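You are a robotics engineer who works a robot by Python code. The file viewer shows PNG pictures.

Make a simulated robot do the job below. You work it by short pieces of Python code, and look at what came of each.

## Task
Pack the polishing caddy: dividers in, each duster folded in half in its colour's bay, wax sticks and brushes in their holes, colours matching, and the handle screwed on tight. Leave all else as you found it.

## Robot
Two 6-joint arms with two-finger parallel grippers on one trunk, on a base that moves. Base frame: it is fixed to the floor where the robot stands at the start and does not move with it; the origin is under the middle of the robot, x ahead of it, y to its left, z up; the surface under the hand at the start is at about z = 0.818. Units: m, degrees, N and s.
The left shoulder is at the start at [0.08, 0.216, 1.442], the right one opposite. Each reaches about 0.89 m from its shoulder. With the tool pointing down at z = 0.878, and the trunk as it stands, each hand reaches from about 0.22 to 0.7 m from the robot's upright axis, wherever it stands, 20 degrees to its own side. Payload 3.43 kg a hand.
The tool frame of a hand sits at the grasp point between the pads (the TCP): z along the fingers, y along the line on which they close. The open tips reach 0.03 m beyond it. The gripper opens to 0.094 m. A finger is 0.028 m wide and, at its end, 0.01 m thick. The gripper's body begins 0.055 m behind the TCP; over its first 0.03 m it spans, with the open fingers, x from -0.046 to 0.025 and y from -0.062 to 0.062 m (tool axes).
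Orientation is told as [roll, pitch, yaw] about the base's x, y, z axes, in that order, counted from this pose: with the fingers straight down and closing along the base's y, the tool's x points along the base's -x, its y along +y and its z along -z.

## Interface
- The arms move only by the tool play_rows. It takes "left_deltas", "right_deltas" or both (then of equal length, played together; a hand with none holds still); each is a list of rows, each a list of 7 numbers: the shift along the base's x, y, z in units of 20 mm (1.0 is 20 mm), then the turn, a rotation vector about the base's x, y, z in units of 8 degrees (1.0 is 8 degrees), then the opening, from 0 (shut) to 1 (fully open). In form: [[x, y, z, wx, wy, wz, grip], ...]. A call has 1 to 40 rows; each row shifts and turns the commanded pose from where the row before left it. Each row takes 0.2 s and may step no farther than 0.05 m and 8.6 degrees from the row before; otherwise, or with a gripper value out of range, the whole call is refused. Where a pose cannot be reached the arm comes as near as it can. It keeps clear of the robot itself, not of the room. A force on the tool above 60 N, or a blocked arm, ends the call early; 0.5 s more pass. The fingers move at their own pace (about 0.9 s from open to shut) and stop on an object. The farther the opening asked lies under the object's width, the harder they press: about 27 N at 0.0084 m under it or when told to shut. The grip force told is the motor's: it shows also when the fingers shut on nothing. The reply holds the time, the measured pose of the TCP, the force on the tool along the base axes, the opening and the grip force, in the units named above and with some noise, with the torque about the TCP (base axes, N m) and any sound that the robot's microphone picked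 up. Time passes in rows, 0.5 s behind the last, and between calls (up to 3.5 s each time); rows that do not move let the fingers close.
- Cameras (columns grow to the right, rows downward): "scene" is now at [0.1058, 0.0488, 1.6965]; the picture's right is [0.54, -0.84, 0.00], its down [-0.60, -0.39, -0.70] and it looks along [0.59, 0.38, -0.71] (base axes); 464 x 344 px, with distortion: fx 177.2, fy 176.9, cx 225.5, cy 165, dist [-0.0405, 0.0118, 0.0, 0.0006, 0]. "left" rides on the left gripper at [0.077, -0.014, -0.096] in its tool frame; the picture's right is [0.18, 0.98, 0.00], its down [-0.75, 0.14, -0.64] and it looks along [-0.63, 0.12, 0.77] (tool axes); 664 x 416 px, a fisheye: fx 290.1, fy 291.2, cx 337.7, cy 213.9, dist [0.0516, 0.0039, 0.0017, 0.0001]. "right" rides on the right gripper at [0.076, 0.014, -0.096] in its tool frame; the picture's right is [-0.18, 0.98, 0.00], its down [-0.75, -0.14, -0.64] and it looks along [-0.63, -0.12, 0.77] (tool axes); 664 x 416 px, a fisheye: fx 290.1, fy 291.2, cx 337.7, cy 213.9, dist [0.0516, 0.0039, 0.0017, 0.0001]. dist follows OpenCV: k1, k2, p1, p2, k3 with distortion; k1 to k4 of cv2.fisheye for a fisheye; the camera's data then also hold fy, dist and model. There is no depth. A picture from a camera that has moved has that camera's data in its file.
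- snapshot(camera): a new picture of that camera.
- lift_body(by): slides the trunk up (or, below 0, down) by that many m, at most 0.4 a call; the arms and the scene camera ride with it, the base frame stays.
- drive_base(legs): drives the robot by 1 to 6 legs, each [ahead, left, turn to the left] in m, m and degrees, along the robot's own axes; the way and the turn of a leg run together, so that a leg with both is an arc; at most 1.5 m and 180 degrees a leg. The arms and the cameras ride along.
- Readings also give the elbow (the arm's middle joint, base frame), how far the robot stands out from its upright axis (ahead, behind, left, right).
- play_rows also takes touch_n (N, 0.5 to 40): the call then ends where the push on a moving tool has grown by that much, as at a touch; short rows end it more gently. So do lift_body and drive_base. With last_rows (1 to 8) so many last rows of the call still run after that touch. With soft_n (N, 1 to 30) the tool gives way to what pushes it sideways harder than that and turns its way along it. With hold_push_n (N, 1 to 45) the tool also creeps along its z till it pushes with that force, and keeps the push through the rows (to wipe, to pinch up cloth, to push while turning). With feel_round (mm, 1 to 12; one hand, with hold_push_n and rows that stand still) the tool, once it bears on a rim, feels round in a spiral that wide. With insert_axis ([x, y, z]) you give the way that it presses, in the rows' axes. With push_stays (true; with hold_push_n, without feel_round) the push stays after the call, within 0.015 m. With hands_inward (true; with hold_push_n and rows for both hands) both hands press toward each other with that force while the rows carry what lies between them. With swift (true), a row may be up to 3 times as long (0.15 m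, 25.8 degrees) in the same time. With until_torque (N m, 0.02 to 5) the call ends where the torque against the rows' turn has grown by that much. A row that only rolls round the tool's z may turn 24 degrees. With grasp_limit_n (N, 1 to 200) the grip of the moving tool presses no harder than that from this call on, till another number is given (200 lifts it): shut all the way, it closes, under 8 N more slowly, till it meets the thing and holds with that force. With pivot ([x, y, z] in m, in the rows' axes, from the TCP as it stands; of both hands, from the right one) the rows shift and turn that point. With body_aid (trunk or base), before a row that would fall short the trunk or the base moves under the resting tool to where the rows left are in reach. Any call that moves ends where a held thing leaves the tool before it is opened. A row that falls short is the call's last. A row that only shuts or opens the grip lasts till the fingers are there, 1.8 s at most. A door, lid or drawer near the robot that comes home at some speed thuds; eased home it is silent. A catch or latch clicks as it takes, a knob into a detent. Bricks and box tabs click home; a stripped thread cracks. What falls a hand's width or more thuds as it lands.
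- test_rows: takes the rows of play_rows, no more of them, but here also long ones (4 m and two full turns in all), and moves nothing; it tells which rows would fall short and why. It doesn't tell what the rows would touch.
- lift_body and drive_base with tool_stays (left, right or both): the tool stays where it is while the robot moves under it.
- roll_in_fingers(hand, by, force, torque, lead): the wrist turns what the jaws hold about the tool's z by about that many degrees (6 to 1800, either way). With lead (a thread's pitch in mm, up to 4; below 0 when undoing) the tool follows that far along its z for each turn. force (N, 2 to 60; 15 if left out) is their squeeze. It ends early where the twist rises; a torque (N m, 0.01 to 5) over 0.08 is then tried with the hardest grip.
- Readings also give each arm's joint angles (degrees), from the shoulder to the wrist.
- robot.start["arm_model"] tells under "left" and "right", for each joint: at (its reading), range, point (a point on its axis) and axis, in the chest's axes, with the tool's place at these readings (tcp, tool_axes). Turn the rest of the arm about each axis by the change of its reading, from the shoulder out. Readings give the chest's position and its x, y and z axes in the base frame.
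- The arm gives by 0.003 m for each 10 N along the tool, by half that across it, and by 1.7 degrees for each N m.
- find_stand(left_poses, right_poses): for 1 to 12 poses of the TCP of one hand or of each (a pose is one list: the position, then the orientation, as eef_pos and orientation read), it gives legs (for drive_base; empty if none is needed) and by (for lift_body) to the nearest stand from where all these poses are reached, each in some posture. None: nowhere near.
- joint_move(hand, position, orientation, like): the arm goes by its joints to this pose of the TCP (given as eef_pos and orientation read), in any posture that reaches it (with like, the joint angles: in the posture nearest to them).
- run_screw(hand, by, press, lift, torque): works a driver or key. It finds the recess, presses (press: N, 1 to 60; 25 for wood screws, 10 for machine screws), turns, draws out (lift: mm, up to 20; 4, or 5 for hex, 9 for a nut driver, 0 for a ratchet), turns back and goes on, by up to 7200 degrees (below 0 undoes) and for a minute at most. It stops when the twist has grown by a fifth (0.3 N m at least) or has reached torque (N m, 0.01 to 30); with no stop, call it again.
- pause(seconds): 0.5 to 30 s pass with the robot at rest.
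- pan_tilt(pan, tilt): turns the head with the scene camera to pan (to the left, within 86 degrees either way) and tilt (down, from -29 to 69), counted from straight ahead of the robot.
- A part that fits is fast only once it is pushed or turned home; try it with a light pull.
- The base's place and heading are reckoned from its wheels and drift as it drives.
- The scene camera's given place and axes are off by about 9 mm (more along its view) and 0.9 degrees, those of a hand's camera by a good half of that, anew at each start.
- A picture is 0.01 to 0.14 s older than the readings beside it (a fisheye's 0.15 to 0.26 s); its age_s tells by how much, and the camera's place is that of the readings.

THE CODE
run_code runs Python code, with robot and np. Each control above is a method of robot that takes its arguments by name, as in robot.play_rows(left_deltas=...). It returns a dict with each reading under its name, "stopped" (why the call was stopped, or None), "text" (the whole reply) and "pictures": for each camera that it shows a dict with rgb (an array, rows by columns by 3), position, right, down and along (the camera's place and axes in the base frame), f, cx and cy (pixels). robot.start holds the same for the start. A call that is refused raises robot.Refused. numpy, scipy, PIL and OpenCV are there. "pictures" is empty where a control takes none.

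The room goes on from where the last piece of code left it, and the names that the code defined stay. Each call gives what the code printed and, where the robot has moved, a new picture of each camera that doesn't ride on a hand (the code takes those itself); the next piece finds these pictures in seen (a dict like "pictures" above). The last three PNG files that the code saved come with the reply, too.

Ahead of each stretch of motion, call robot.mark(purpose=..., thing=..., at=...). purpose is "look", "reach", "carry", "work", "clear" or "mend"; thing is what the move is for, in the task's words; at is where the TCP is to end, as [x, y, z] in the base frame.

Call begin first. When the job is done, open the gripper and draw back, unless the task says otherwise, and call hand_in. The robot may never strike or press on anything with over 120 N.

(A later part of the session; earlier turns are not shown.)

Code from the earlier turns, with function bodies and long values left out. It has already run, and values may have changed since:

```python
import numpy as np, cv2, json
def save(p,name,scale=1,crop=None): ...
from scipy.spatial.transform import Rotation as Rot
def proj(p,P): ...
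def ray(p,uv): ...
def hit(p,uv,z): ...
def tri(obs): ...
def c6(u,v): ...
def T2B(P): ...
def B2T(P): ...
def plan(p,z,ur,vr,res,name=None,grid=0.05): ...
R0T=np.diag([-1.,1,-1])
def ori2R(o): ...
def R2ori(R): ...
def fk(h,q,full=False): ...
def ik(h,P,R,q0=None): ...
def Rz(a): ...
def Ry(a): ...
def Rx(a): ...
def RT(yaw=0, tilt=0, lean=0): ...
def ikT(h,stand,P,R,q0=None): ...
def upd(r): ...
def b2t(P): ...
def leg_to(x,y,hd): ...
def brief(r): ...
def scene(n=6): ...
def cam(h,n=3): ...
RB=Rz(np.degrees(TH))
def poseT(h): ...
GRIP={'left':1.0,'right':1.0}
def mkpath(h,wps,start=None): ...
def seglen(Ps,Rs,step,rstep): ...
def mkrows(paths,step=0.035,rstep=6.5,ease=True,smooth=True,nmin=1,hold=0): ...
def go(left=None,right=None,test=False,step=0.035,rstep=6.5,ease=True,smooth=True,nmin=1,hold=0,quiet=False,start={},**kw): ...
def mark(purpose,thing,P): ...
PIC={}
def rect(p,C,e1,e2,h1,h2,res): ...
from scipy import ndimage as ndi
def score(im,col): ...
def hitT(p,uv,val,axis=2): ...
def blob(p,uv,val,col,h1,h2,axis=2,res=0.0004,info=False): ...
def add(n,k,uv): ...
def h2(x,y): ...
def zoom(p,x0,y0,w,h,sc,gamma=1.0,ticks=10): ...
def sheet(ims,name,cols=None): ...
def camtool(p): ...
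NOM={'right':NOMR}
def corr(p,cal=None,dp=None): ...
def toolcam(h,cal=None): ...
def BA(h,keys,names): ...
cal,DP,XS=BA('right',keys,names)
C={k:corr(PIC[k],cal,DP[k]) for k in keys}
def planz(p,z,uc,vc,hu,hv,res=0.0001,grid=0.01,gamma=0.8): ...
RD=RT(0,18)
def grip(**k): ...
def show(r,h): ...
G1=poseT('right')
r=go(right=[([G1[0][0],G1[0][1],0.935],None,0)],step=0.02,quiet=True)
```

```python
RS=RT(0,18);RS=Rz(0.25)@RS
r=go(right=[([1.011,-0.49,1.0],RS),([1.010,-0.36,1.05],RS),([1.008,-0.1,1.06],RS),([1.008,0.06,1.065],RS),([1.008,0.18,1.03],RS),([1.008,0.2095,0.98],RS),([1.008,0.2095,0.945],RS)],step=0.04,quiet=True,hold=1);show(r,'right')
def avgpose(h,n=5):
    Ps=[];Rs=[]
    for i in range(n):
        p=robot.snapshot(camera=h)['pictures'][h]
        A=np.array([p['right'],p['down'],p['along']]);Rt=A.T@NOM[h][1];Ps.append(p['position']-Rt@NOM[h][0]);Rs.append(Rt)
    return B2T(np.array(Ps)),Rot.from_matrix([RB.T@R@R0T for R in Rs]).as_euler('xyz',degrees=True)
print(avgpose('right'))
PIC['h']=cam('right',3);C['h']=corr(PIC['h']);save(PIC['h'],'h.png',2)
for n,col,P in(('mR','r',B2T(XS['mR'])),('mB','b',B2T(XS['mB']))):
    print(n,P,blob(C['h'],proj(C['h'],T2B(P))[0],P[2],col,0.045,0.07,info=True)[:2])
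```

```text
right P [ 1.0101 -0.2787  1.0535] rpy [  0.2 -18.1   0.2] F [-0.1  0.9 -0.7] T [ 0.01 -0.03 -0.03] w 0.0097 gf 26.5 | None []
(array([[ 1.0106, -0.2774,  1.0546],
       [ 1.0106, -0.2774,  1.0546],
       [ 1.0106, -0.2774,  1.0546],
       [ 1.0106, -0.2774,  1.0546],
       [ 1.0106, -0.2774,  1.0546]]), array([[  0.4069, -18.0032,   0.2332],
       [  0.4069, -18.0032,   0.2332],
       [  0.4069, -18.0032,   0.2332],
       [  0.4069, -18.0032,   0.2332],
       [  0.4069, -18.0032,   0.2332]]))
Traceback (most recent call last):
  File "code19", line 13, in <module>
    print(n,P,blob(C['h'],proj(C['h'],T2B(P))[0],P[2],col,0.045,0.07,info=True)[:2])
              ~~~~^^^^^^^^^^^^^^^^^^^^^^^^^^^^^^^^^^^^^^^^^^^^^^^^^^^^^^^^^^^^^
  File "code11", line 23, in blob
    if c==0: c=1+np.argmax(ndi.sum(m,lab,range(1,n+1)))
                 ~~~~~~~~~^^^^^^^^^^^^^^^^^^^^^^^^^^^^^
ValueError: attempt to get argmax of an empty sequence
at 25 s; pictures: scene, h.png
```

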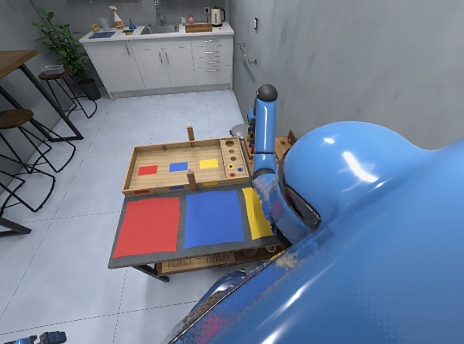

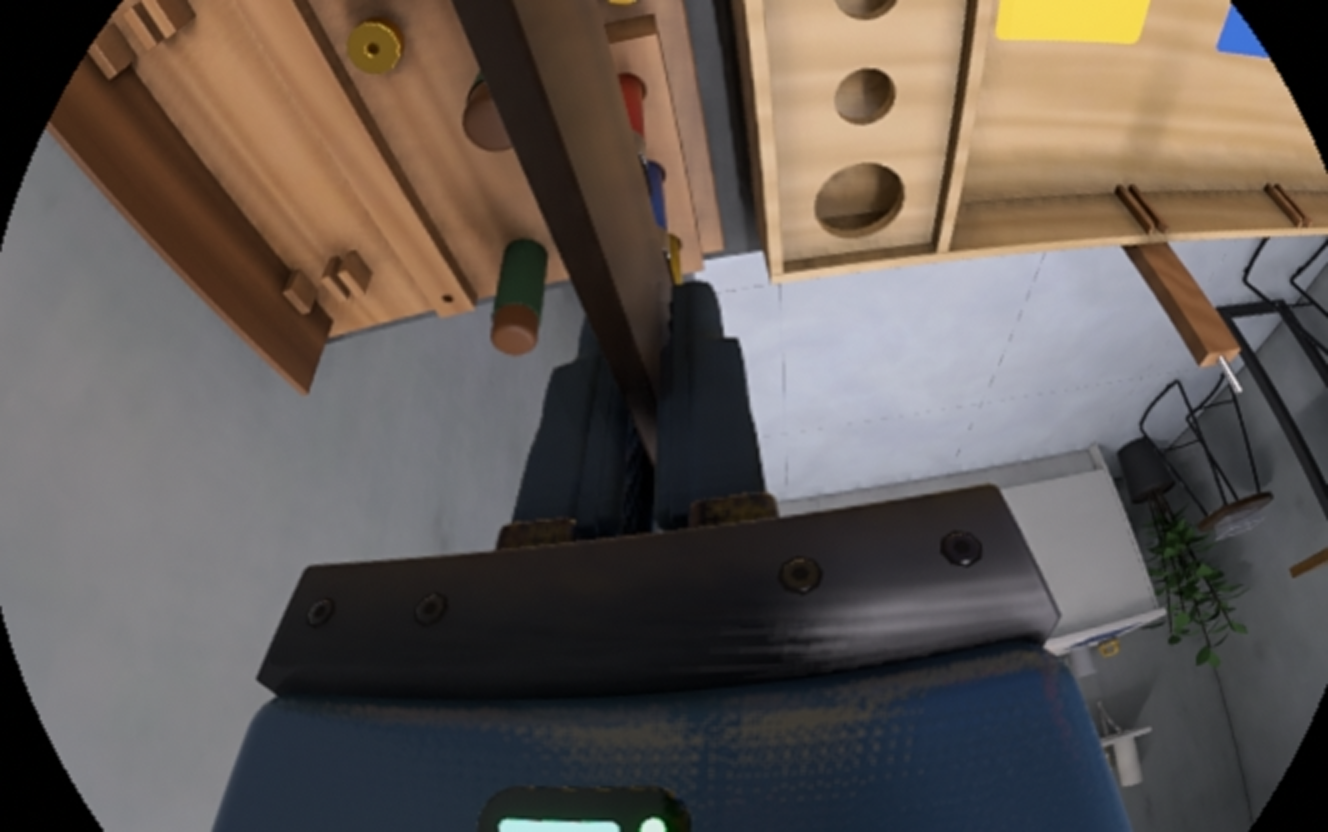

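```python
print(r['text']); print(r.keys())
```

```text
clock: 24.9
left_eef_pos: [0.1041, 0.5872, 0.8607]
left_orientation: [0.0, 0.0, 61.0]
left_ft_force: [0.2, -0.2, 1.0]
left_wrist_torque: [0.0, -0.01, -0.02]
left_width: 0.0941
left_gripper_force: 0.0
left_joint angles: [29.9, 5.5, 0.0, 109.5, 0.0, -115.0, -29.8]
left_elbow: [0.1068, 0.2843, 0.9654]
right_eef_pos: [1.0387, 0.1381, 1.0535]
right_orientation: [0.2, -18.1, 23.2]
right_ft_force: [-0.4, 0.8, -0.7]
right_wrist_torque: [0.02, -0.02, -0.03]
right_width: 0.0097
right_gripper_force: 26.5
right_joint angles: [48.2, 37.7, 0.0, 95.4, 3.9, -115.3, -8.5]
right_elbow: [0.7288, 0.0557, 1.0593]
right hand out of reach, approached as far as the arm can: row 9 (row 9: joint 5 at its end (1 is at the shoulder); short by 0.038 m and 0.0 degrees)
right joints allow a turn about the tool's z of: [180.0, -160.0]
trunk travel left (down, up): [-0.655, 0.185]
robot x, y, heading: [0.2568, 0.0386, 60.7]
stands out: [0.504, 0.403, 0.464, 0.675]
chest position: [0.2574, 0.0369, 1.323]
chest axes: [[0.4878, 0.8729, -0.0002], [-0.8729, 0.4878, 0.0003], [0.0003, 0.0, 1.0]]
head pan, tilt: [-45.0, 50.0]
dict_keys(['stopped', 'text', 'clock', 'left_eef_pos', 'left_orientation', 'left_ft_force', 'left_wrist_torque', 'left_width', 'left_gripper_force', 'left_joint angles', 'left_elbow', 'right_eef_pos', 'right_orientation', 'right_ft_force', 'right_wrist_torque', 'right_width', 'right_gripper_force', 'right_joint angles', 'right_elbow', 'right hand out of reach, approached as far as the arm can', "right joints allow a turn about the tool's z of", 'trunk travel left (down, up)', 'robot x, y, heading', 'stands out', 'chest position', 'chest axes', 'head pan, tilt', 'pictures'])
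at 25 s; pictures: none, as the robot has not moved
```

```python
class NoGo(Exception): pass
def go(left=None,right=None,test=False,step=0.035,rstep=6.5,ease=True,smooth=True,nmin=1,hold=0,quiet=False,start={},force=False,**kw):
    paths={h:mkpath(h,w,start.get(h)) for h,w in(('left',left),('right',right)) if w is not None}
    rows=mkrows(paths,step,rstep,ease,smooth,nmin,hold)
    t=robot.test_rows(**rows);ok='every row is in reach' in t['text']
    if test:
        print(len(list(rows.values())[0]),'rows:',t['text']);return ok
    if not ok and not force: raise NoGo(t['text'])
    r=upd(robot.play_rows(**rows,**kw))
    for h in paths: GRIP[h]=float(paths[h][2][-1])
    report(r,paths.keys())
    return r
STD=set(robot.start.keys())|{"right joints allow a turn about the tool's z of","left joints allow a turn about the tool's z of"}
def report(r,hs):
    for h in hs: show(r,h)
    for k in r:
        if k not in STD: print('   !',k,':',r[k])
r=go(right=[([1.009,-0.15,1.035],RS),([1.008,0.04,1.042],RS),([1.008,0.18,1.02],RS),([1.008,0.2095,0.98],RS),([1.008,0.2095,0.945],RS)],step=0.04,hold=1)
print(avgpose('right',1))
PIC['i']=cam('right',3);C['i']=corr(PIC['i']);save(PIC['i'],'h.png',2)
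```

```text
right P [1.0079 0.209  0.9466] rpy [  0.2 -18.1   0.7] F [ 0.3 -0.4 -1.2] T [-0.01  0.03  0.02] w 0.0097 gf 27.4 | None []
(array([[1.0083, 0.208 , 0.9457]]), array([[  0.0738, -18.1287,   0.5639]]))
at 29 s; pictures: scene, h.png
```

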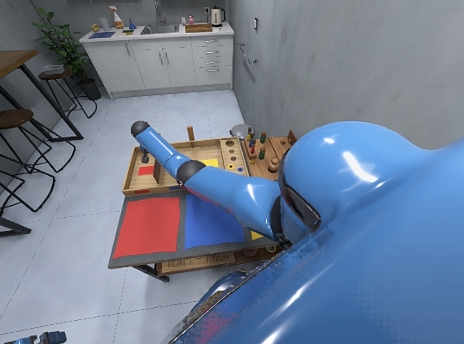

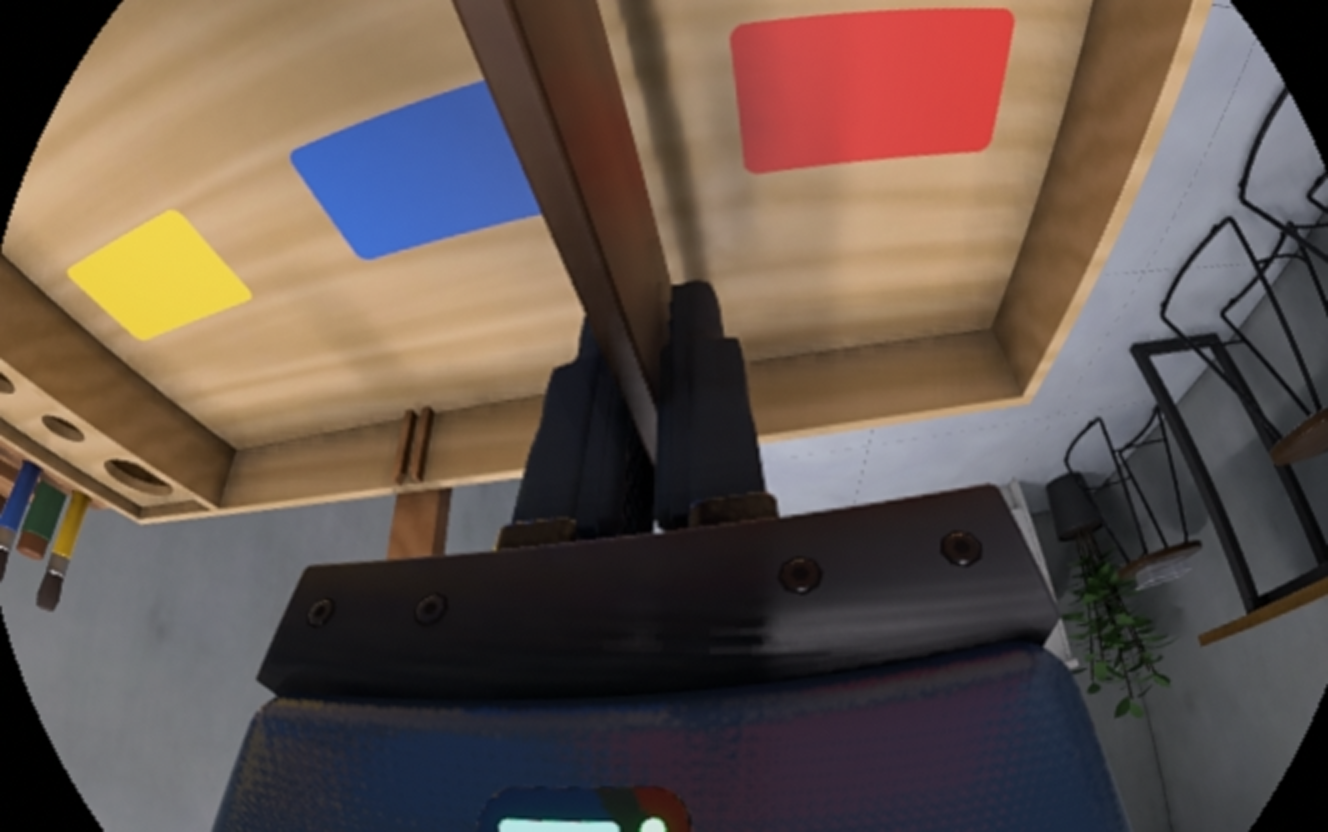

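```python
for n,col,P in(('mR','r',B2T(XS['mR'])),('mY','y',B2T(XS['mY']))):
    print(n,P,blob(C['i'],proj(C['i'],T2B(P))[0],P[2],col,0.045,0.07,info=True)[:2])
r=go(right=[([1.008,0.2097,0.935],RS),([1.008,0.2097,0.882],RS)],step=0.006,ease=False,smooth=False,touch_n=5)
```

```text
mR [1.0064 0.2943 0.8243] (array([1.0068, 0.2924, 0.8243]), np.float64(0.005920160000000001))
mY [ 1.0074 -0.0396  0.8263] (array([ 1.0072, -0.0401,  0.8263]), np.float64(0.005904960000000001))
right P [1.0076 0.2111 0.8872] rpy [ -0.6 -18.1   0.3] F [-1.6 -1.7  1.2] T [-0.05 -0.04  0.02] w 0.0097 gf 26.6 | stopped in row 11 (right hand): the force on the tool changed by as much as was asked; the commanded pose now lies on the row's line, as far along as the tool got []
   ! stopped in row 11 (right hand) : the force on the tool changed by as much as was asked; the commanded pose now lies on the row's line, as far along as the tool got
at 32 s; pictures: scene
```

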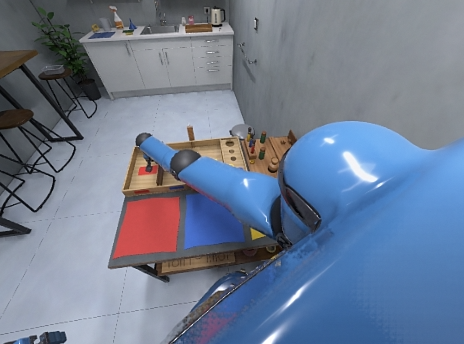

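```python
mark('work','first divider',[1.008,0.21,0.885])
P,R=poseT('right')
r=go(right=[(P+[0,-0.0005,-0.005],R)],step=0.002,ease=False,touch_n=9)
PIC['j']=cam('right',3);save(PIC['j'],'h.png',2)
```

```text
right P [1.0076 0.211  0.8871] rpy [ -0.4 -18.2   0.4] F [-0.6  0.1  8.2] T [-0.05  0.17  0.02] w 0.0097 gf 27.2 | None []
at 33 s; pictures: scene, h.png
```

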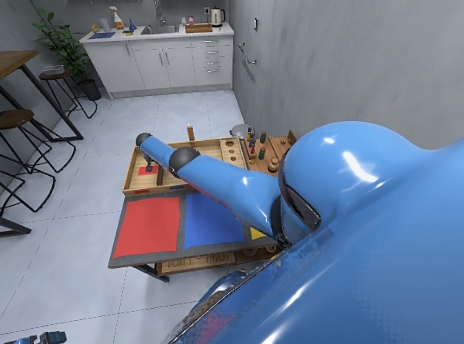

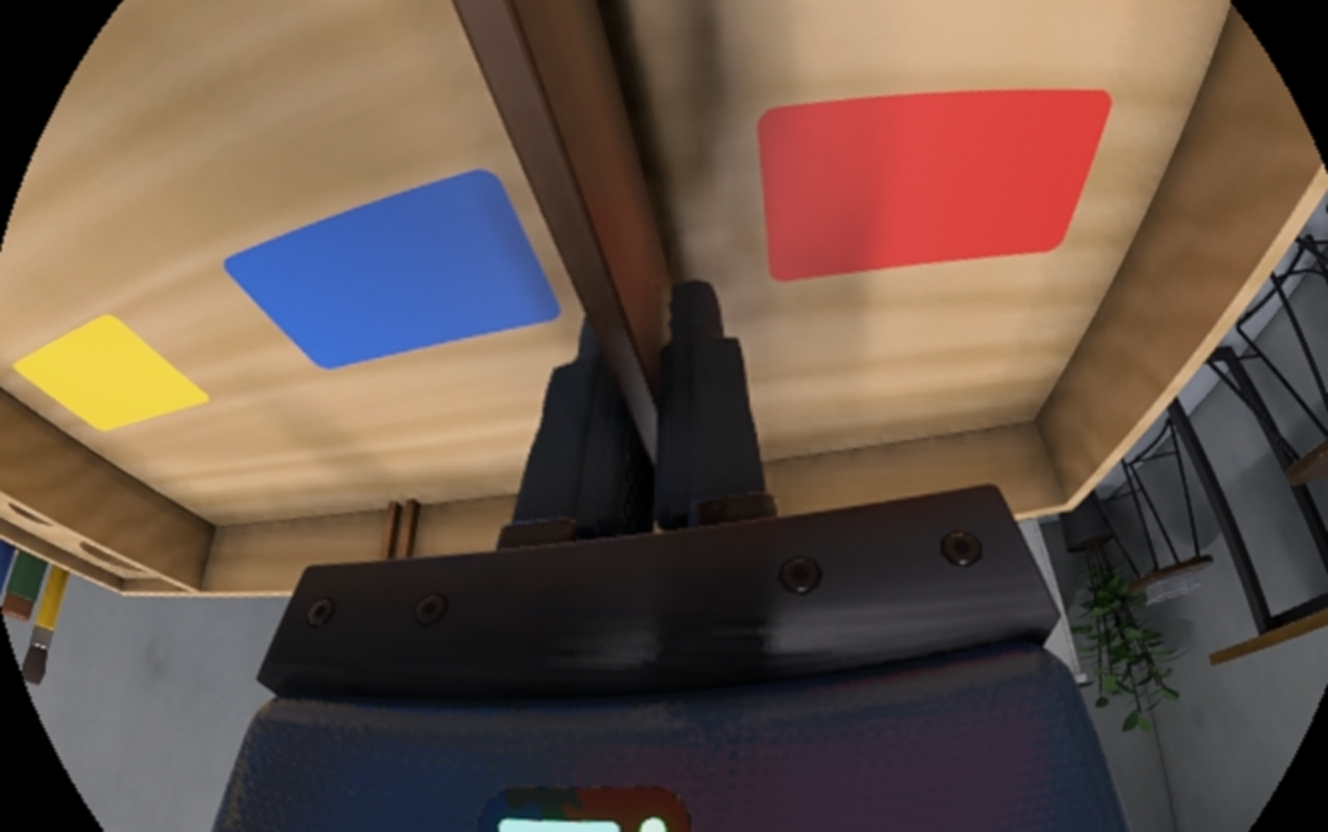

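```python
mark('clear','first divider',[1.008,0.21,0.96])
r=grip(right=0.25);show(r,'right')
r=go(right=[([1.008,0.2105,0.945],RD,0.25)],step=0.03)
mark('reach','second divider',[1.011,-0.554,0.886])
r=go(right=[([1.0,0.16,0.995],RD),([1.0,0.04,1.015],RD),([1.005,-0.29,1.02],RD),([1.011,-0.48,0.99],RD),([1.011,-0.54,0.96],RD),([1.011,-0.552,0.94],RD,0.23)],step=0.042,hold=1)
PIC['k']=cam('right',3);C['k']=corr(PIC['k']);save(PIC['k'],'h.png',2);print(avgpose('right',1))
sheet([planz(C['k'],0.896,1.04,-0.56,0.1,0.04,0.00025,0.01)],'z2.png',1)
```

```text
right P [1.0077 0.2106 0.8858] rpy [ -0.6 -18.1   0.4] F [ 0.4 -0.2 -0.4] T [-0.07 -0.    0.04] w 0.0237 gf 0.1 | None []
right P [1.0075 0.2109 0.9388] rpy [ -0.1 -18.1  -0.2] F [1.1 0.2 0. ] T [-0.02  0.01 -0.02] w 0.0237 gf 0.1 | None []
right P [ 1.0106 -0.5529  0.9416] rpy [  0.5 -18.   -0.1] F [-0.1 -0.5 -0.2] T [ 0.01 -0.02  0.01] w 0.0213 gf 0.1 | None []
(array([[ 1.0114, -0.5535,  0.9417]]), array([[  0.4165, -17.8476,  -0.1881]]))
at 41 s; pictures: scene, h.png, z2.png
```

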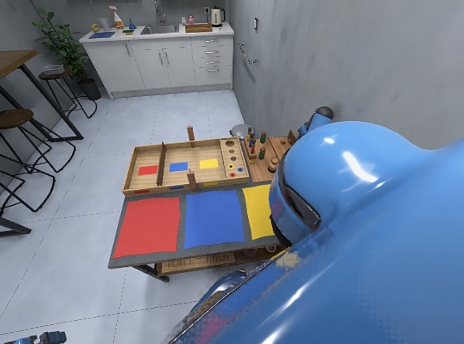

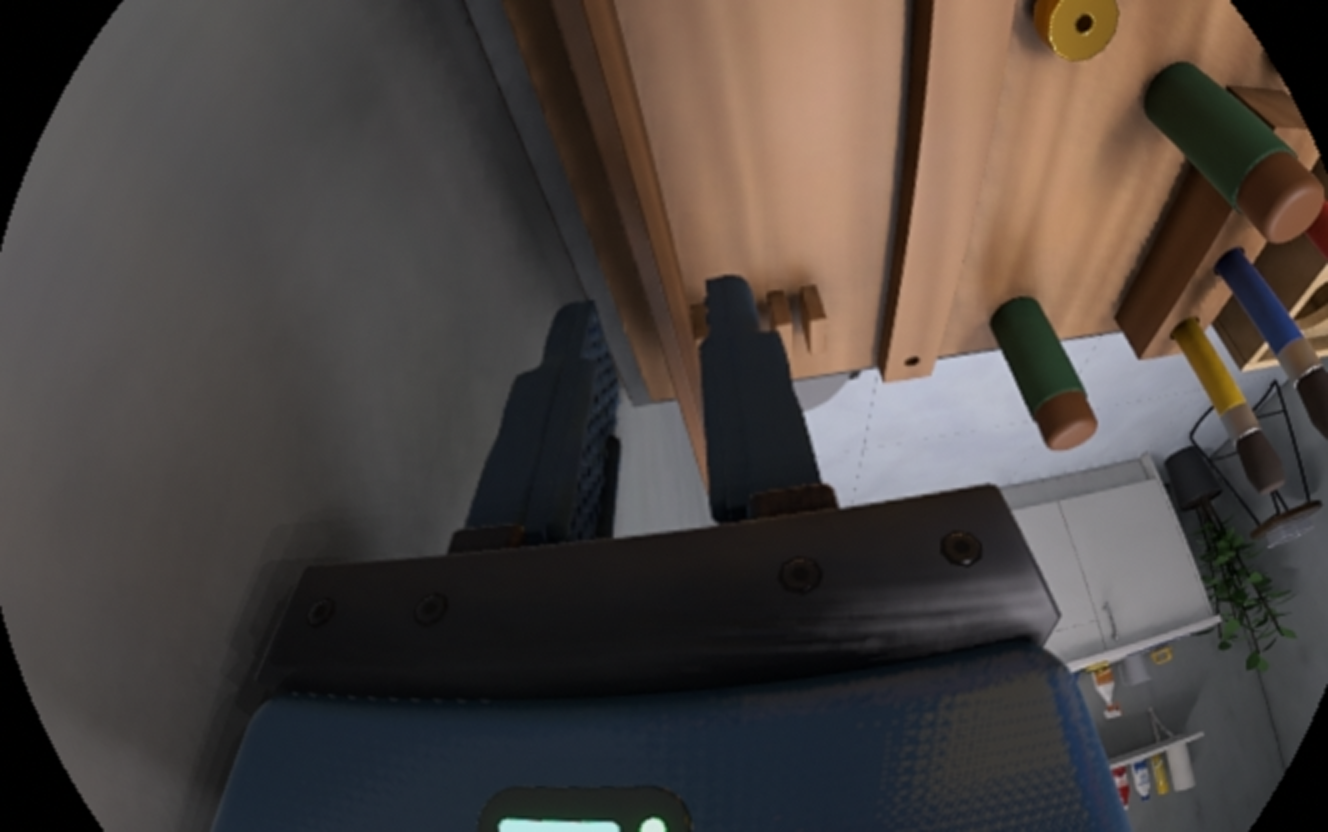

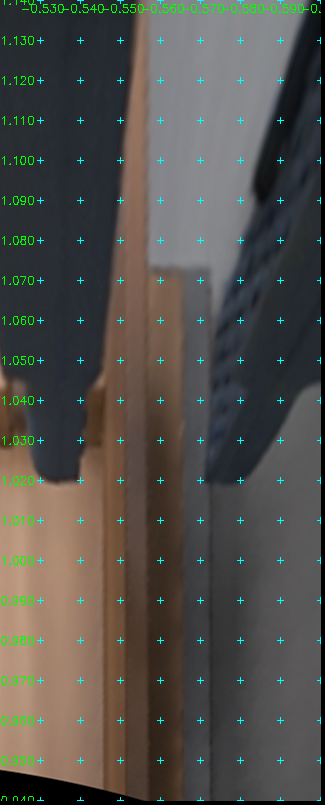

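```python
CMD={h:poseT(h) for h in('left','right')}
def sync(*hs):
    for h in hs or('left','right'): CMD[h]=poseT(h)
def go(left=None,right=None,test=False,step=0.035,rstep=6.5,ease=True,smooth=True,nmin=1,hold=0,force=False,**kw):
    paths={h:mkpath(h,w,CMD[h]) for h,w in(('left',left),('right',right)) if w is not None}
    rows=mkrows(paths,step,rstep,ease,smooth,nmin,hold)
    t=robot.test_rows(**rows);ok='every row is in reach' in t['text']
    if test:
        print(len(list(rows.values())[0]),'rows:',t['text']);return ok
    if not ok and not force: raise NoGo(t['text'])
    r=upd(robot.play_rows(**rows,**kw))
    odd=r['stopped'] is not None or any('out of reach' in k for k in r) or 'hold_push_n' in kw
    for h in paths:
        GRIP[h]=float(paths[h][2][-1]);P,R=poseT(h);Pc,Rc=paths[h][0][-1],paths[h][1][-1]
        if odd: CMD[h]=(P,R)
        elif np.linalg.norm(r[h+'_ft_force'])<2.5:
            a=0.4 if np.linalg.norm(P-Pc)<0.003 else 1.0
            CMD[h]=(Pc+a*(P-Pc),Rot.from_rotvec(a*Rot.from_matrix(R@Rc.T).as_rotvec()).as_matrix()@Rc)
        else: CMD[h]=(Pc,Rc)
    report(r,paths.keys())
    return r
def show(r,h):
    P,R=poseT(h);e=Rot.from_matrix(R@R0T).as_euler('xyz',degrees=True)
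    print(h,'P',P,'rpy',e.round(2),'F',B2T(r[h+'_ft_force']).round(1),'T',B2T(r[h+'_wrist_torque']).round(2),'w',r[h+'_width'],'gf',r[h+'_gripper_force'],'t',r['clock'])
r=go(right=[([1.0115,-0.554,0.925],RD,0.23),([1.0115,-0.554,0.886],RD,0.23)],step=0.02,smooth=False)
r=grip(right=0.0);show(r,'right');G2=poseT('right');print(avgpose('right',1))
mark('carry','second divider',[1.008,0.044,0.886])
r=go(right=[([1.0115,-0.554,0.93],RD),([1.011,-0.53,0.985],RS),([1.010,-0.38,1.033],RS),([1.009,-0.2,1.036],RS),([1.008,-0.04,1.04],RS),([1.008,0.035,1.035],RS),([1.008,0.043,1.01],RS)],step=0.04,hold=1)
print(avgpose('right',1))
PIC['l']=cam('right',3);C['l']=corr(PIC['l']);save(PIC['l'],'h.png',2)
```

```text
right P [ 1.0133 -0.5546  0.8857] rpy [ -0.1 -17.8   0. ] F [ 0.2 -1.1  0.3] T [0.01 0.02 0.01] w 0.0213 gf 0.1 t 41.6
right P [ 1.0135 -0.5544  0.8852] rpy [  0.  -17.8   0.1] F [-0.1 -0.6  0. ] T [ 0.01  0.01 -0.02] w 0.0099 gf 27.5 t 42.4
(array([[ 1.0136, -0.554 ,  0.8855]]), array([[  0.0266, -17.71  ,   0.0518]]))
right P [1.0072 0.0439 1.0092] rpy [  0.  -17.7  -0. ] F [ 0.8  0.  -0.7] T [ 0.01 -0.03  0.  ] w 0.0099 gf 26.6 t 46.9
(array([[1.0074, 0.0442, 1.0088]]), array([[  0.0695, -17.78  ,  -0.0855]]))
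at 47 s; pictures: scene, h.png
```

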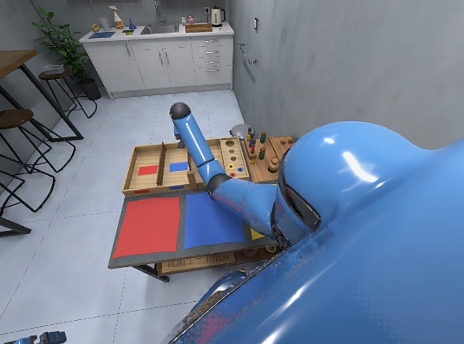

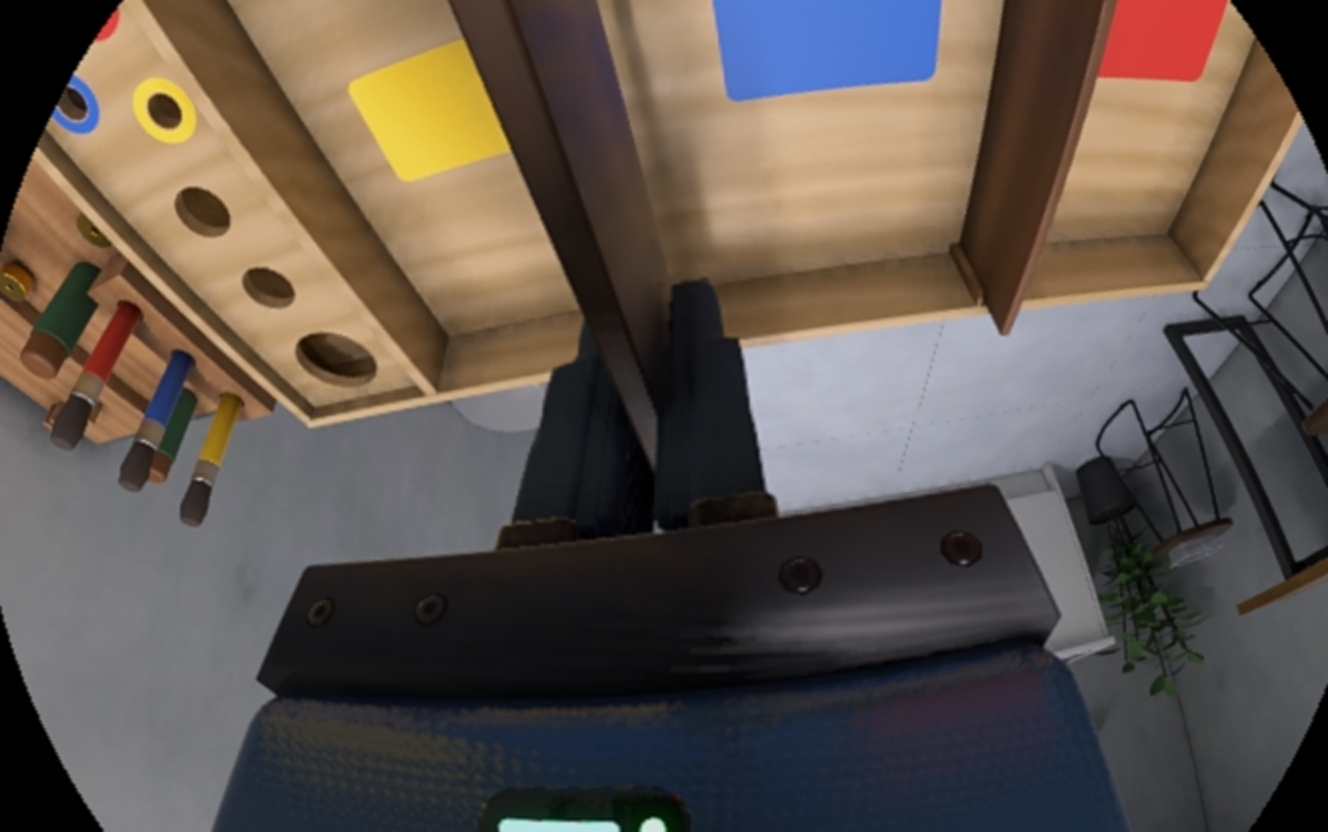

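```python
RS2=Rz(0.25)@RT(0,17.8)
r=go(right=[([1.0093,0.044,0.942],RS2)],step=0.025)
r=go(right=[([1.0093,0.044,0.935],RS2),([1.0093,0.044,0.880],RS2)],step=0.006,ease=False,smooth=False,touch_n=7)
PIC['m']=cam('right',3);save(PIC['m'],'h.png',2)
```

```text
right P [1.01   0.0436 0.9402] rpy [  0.  -17.8   0.5] F [-0.9 -0.1 -1.1] T [ 0.02 -0.03  0.02] w 0.0099 gf 26.6 t 48.3
right P [1.0095 0.0438 0.9089] rpy [  0.2 -18.1   0.4] F [0.7 1.1 1.2] T [ 0.05  0.07 -0.05] w 0.0099 gf 27.4 t 50.5
   ! stopped in row 8 (right hand) : the force on the tool changed by as much as was asked; the commanded pose now lies on the row's line, as far along as the tool got
at 51 s; pictures: scene, h.png
```

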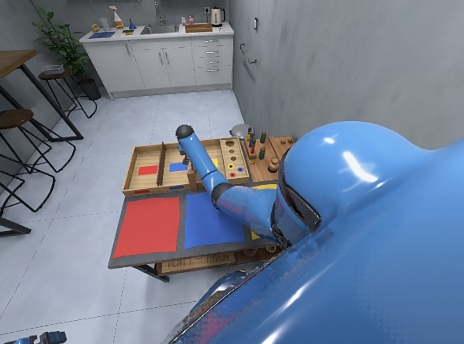

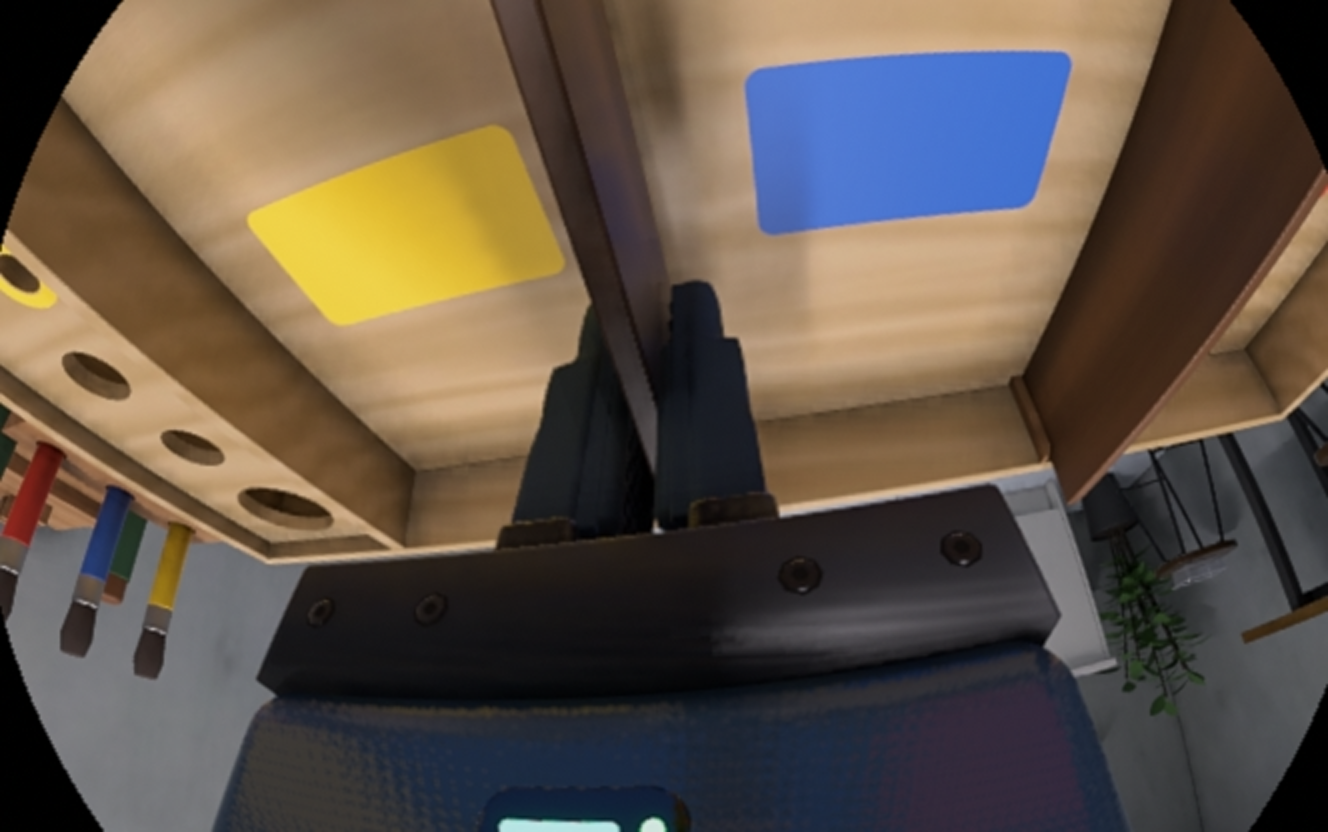

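```python
tc=toolcam('right')
def edge_rows(p,rows,x0,x1,k=3):
    g=ndi.gaussian_filter(p['rgb'].astype(float),(1.0,0.8,0))
    out=[]
    for y in rows:
        d=np.linalg.norm(np.gradient(g[y],axis=0),axis=1);a,b=int(x0(y)),int(x1(y))
        pk=[i for i in range(a,b) if d[i]>d[i-1] and d[i]>=d[i+1]];pk=sorted(sorted(pk,key=lambda i:-d[i])[:k])
        out.append((y,[round(i+0.5*(d[i-1]-d[i+1])/(d[i-1]-2*d[i]+d[i+1]),2) for i in pk]))
    return out
for k in 'jlm':
    print(k,edge_rows(PIC[k],[3,30,60,90,120,140],lambda y:220+0.42*y,lambda y:310+0.22*y,4))
sheet([zoom(PIC['l'],215,0,130,250,4,0.6),zoom(PIC['m'],215,0,130,250,4,0.6)],'z1.png')
S2=scene();sheet([zoom(S2,140,115,90,85,10,0.8)],'z2.png')
```

```text
j [(3, [np.float64(226.53), np.float64(253.2), np.float64(258.2), np.float64(298.13)]), (30, [np.float64(237.82), np.float64(263.48), np.float64(267.65), np.float64(305.58)]), (60, [np.float64(250.51), np.float64(274.44), np.float64(278.34), np.float64(313.44)]), (90, [np.float64(263.28), np.float64(285.27), np.float64(289.07), np.float64(321.36)]), (120, [np.float64(276.2), np.float64(296.23), np.float64(299.76), np.float64(329.69)]), (140, [np.float64(285.07), np.float64(303.15), np.float64(306.73), np.float64(334.76)])]
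l [(3, [np.float64(224.75), np.float64(252.29), np.float64(298.77), np.float64(306.02)]), (30, [np.float64(236.19), np.float64(266.24), np.float64(305.99), np.float64(312.85)]), (60, [np.float64(248.93), np.float64(272.75), np.float64(276.89), np.float64(313.94)]), (90, [np.float64(261.79), np.float64(282.97), np.float64(287.23), np.float64(321.67)]), (120, [np.float64(274.9), np.float64(293.96), np.float64(298.04), np.float64(329.57)]), (140, [np.float64(283.52), np.float64(305.22), np.float64(310.67), np.float64(331.36)])]
m [(3, [np.float64(245.17), np.float64(248.28), np.float64(267.26), np.float64(271.29)]), (30, [np.float64(254.09), np.float64(275.11), np.float64(278.98), np.float64(308.21)]), (60, [np.float64(264.12), np.float64(283.93), np.float64(287.53), np.float64(315.65)]), (90, [np.float64(265.06), np.float64(274.22), np.float64(296.28), np.float64(322.68)]), (120, [np.float64(277.77), np.float64(284.6), np.float64(305.23), np.float64(330.0)]), (140, [np.float64(291.54), np.float64(307.9), np.float64(311.02), np.float64(334.05)])]
at 51 s; pictures: z1.png, z2.png
```

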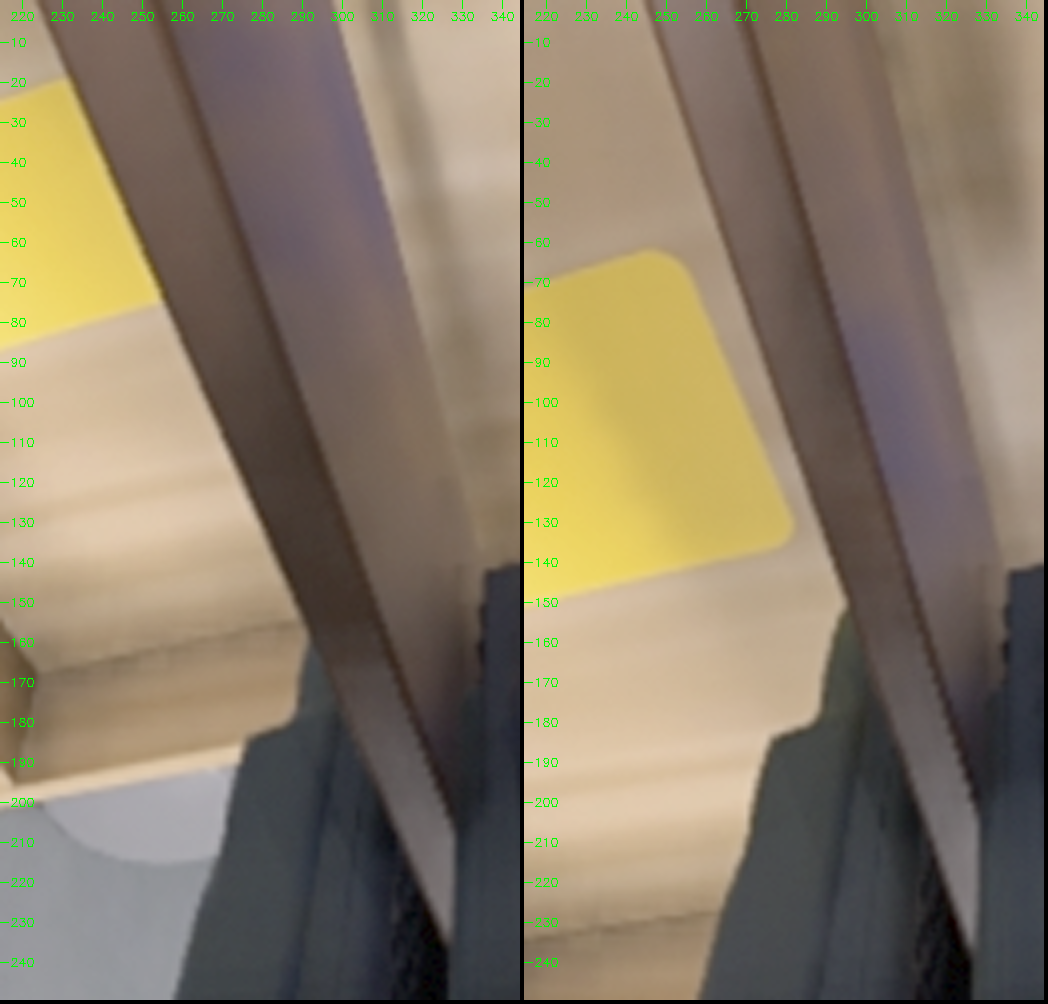

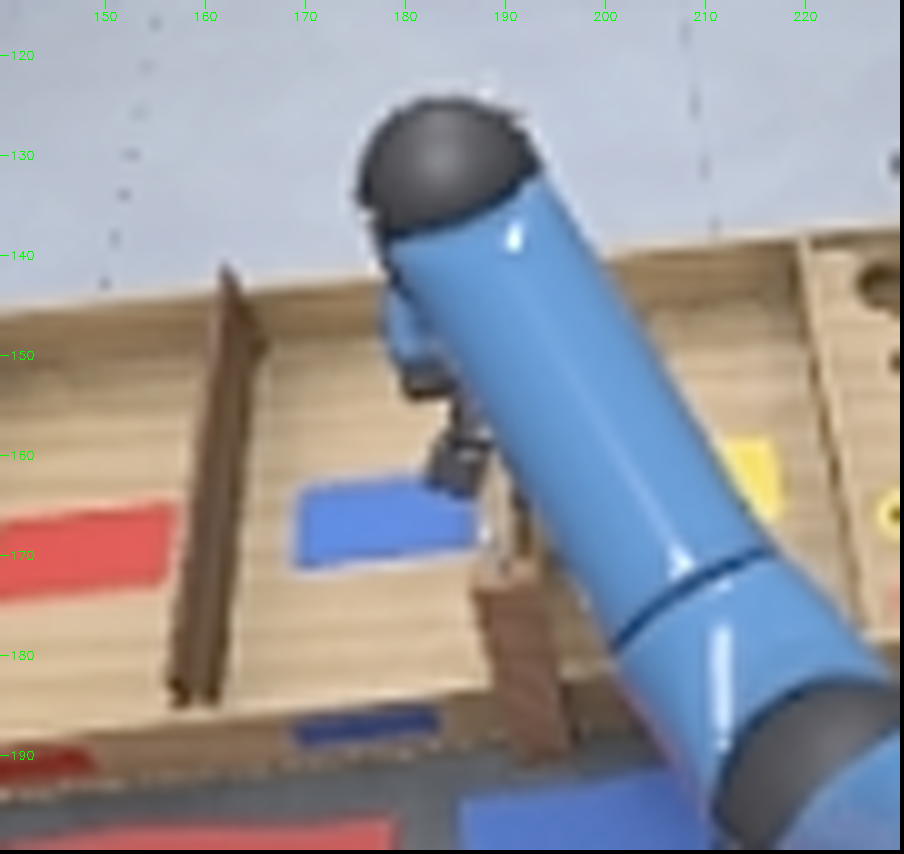

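```python
def div_line(pts,y=-0.003):
    d=ray(tc,pts);o=tc['position'];P=o+d*((y-o[1])/d[:,1])[:,None]
    a=np.polyfit(P[:,0],P[:,2],1);return np.degrees(np.arctan(a[0])),a[1],P[:,[0,2]]
rows=[3,30,60,90,120,140]
for k,xs in dict(j=[226.53,237.82,250.51,263.28,276.2,285.07],l=[224.75,236.19,248.93,261.79,274.9,283.52],m=[245.17,254.09,264.12,274.22,284.6,291.54]).items():
    for y in(-0.003,-0.002): print(k,y,div_line(np.c_[xs,rows],y)[:2])
```

```text
j -0.003 (np.float64(-18.130441911116655), np.float64(-0.009089208890669687))
j -0.002 (np.float64(-18.130441911116662), np.float64(-0.012149097481381014))
l -0.003 (np.float64(-17.88520707131989), np.float64(-0.010451555010989372))
l -0.002 (np.float64(-17.885207071319932), np.float64(-0.013463249623291625))
m -0.003 (np.float64(-8.746077536009016), np.float64(-0.00998677756388465))
m -0.002 (np.float64(-8.746077536009018), np.float64(-0.0136305395617365))
at 51 s; pictures: none, as the robot has not moved
```

```python
mark('mend','second divider',[1.008,0.044,0.886])
def RSd(t): return Rz(0.25)@RT(0,t)
r=go(right=[([1.0085,0.044,0.917],RSd(16.5)),([1.0054,0.044,0.927],RSd(11.75))],step=0.005,rstep=1.5,ease=False,touch_n=5)
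if r['stopped'] is None:
    r=go(right=[([1.0080,0.044,0.9185],RSd(8.75))],step=0.003,rstep=1.0,ease=False,touch_n=5)
PIC['n']=cam('right',3)
print(edge_rows(PIC['n'],[3,30,60,90,120,140],lambda y:235+0.35*y,lambda y:252+0.35*y,1))
save(PIC['n'],'h.png',2)
```

```text
right P [1.0049 0.0433 0.9251] rpy [ -0.7 -11.5   0.1] F [ 1.  -0.1 -1.7] T [ 0.01 -0.04  0.02] w 0.0099 gf 26.9 t 51.9
right P [1.0091 0.0452 0.9168] rpy [-0.2 -8.7  0.2] F [ 0.9 -0.8  0. ] T [-0.   -0.01  0.05] w 0.0099 gf 26.8 t 53.0
[(3, [np.float64(244.79)]), (30, [np.float64(253.69)]), (60, [np.float64(263.77)]), (90, [np.float64(273.58)]), (120, [np.float64(283.81)]), (140, [np.float64(290.92)])]
at 53 s; pictures: scene, h.png
```

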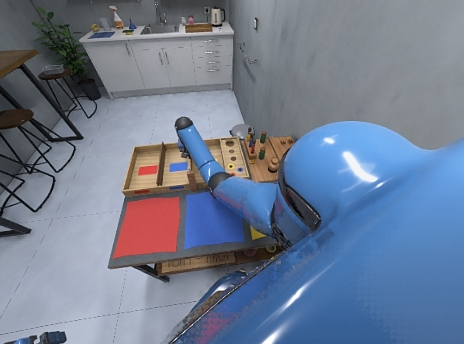

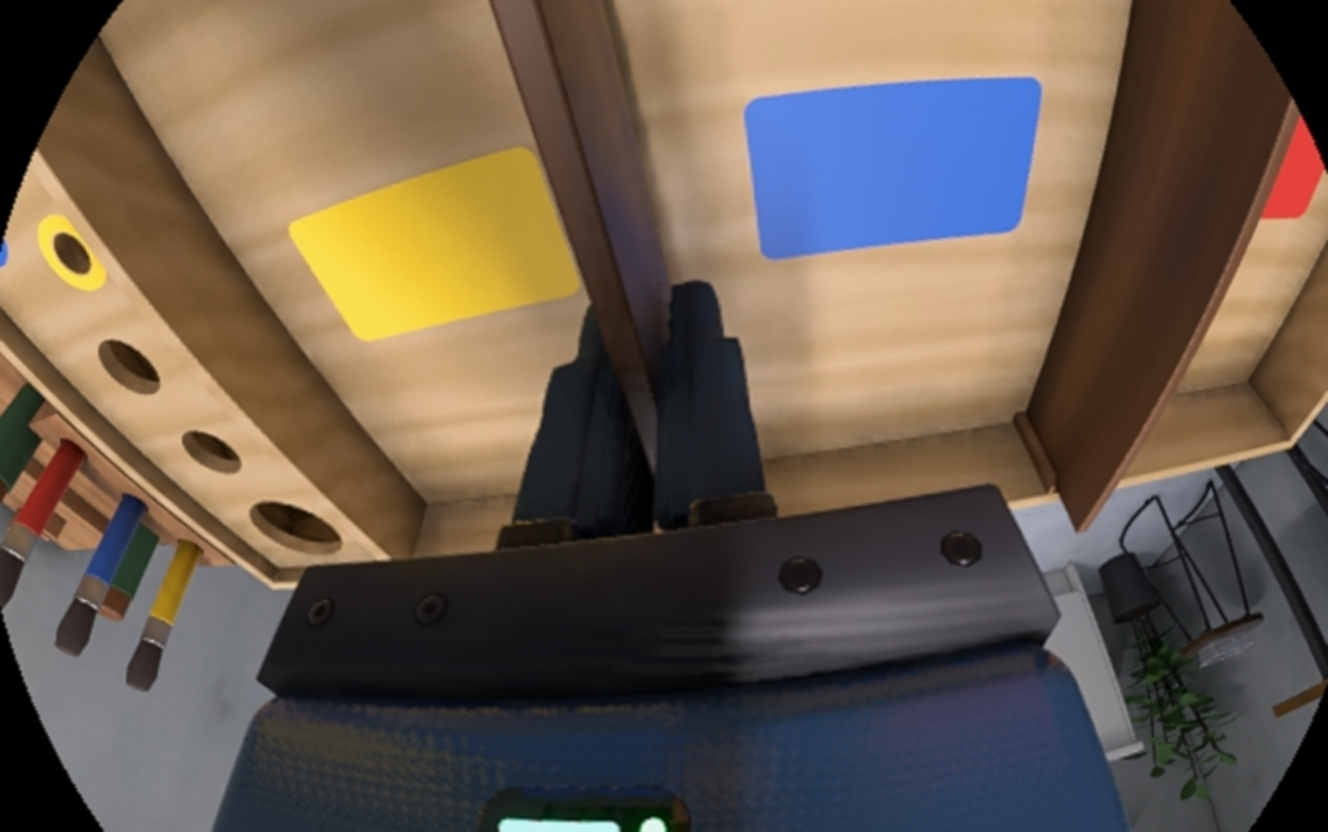

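```python
mark('carry','second divider',[1.008,0.044,0.886])
r=go(right=[([1.0083,0.0445,0.8805],RSd(8.75))],step=0.006,ease=False,touch_n=8)
PIC['o']=cam('right',3)
e=edge_rows(PIC['o'],rows,lambda y:235+0.35*y,lambda y:252+0.35*y,1);print(div_line(np.c_[[x[1][0] for x in e],rows])[:2])
save(PIC['o'],'h.png',2)
```

```text
right P [1.0089 0.0439 0.8842] rpy [-0.2 -8.7  0.2] F [1.2 0.  6.1] T [-0.05  0.24  0.04] w 0.0099 gf 27.2 t 54.8
(np.float64(-8.881567865663714), np.float64(-0.010586036350302043))
at 55 s; pictures: scene, h.png
```

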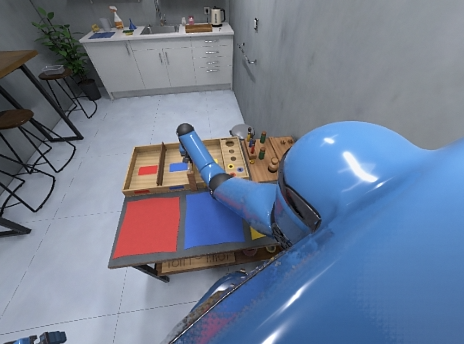

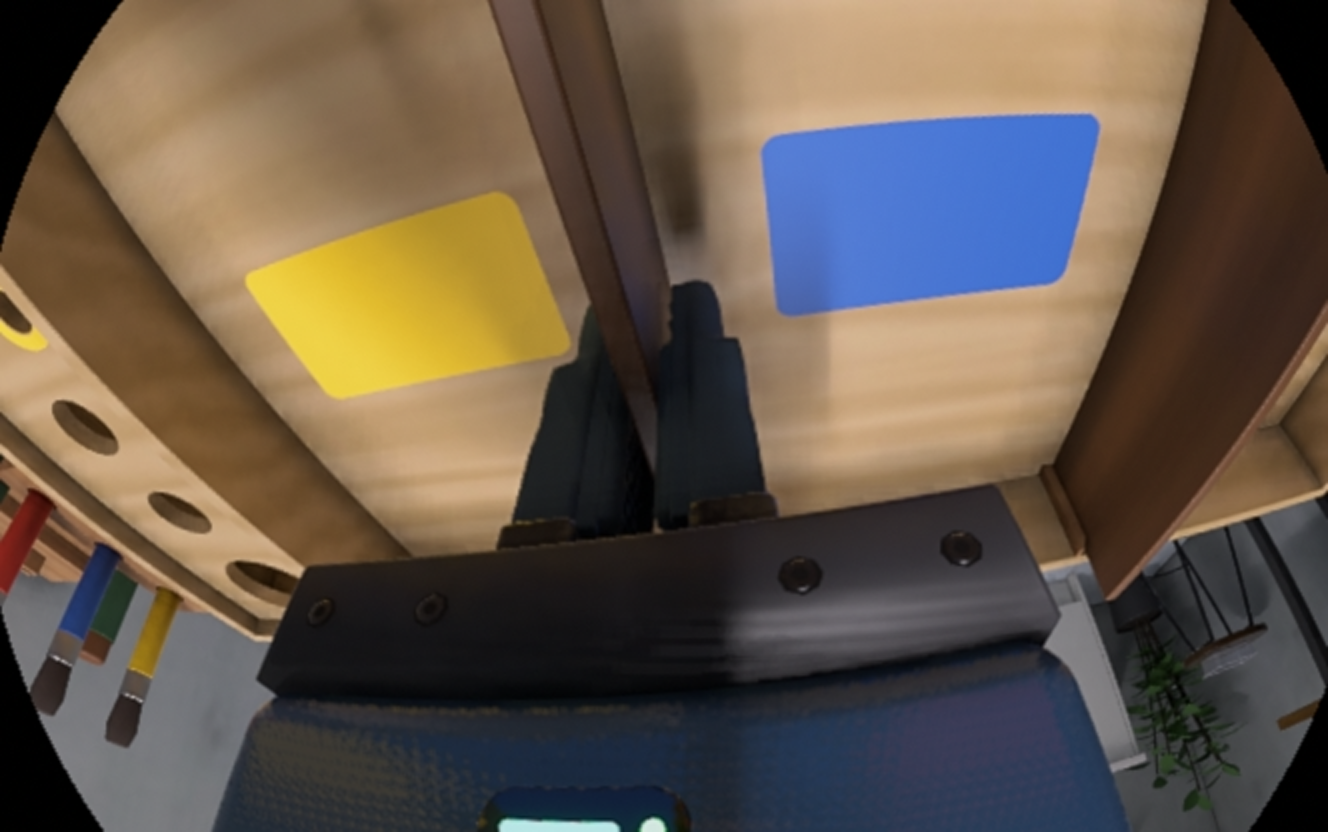

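```python
mark('clear','second divider',[1.0,0.03,1.0])
r=grip(right=0.25);sync('right')
r=go(right=[([1.008,0.044,0.945],RSd(10),0.25),([1.0,0.0,1.0],RT(0,18),0.4)],step=0.035)
S3=scene(8);plan(S3,0.82,(0.5,1.25),(-0.62,0.42),0.0009,'p.png')
for k in('r1','a'): plan(C[k],0.82,(0.52,0.88),(-0.25,0.42),0.0006,k+'.png')
```

```text
right P [0.9989 0.0001 0.9954] rpy [  0.5 -17.7   0.3] F [ 1.   0.3 -0.1] T [ 0.05 -0.02  0.  ] w 0.0379 gf 0.1 t 57.9
at 58 s; pictures: scene, p.png, r1.png, a.png
```

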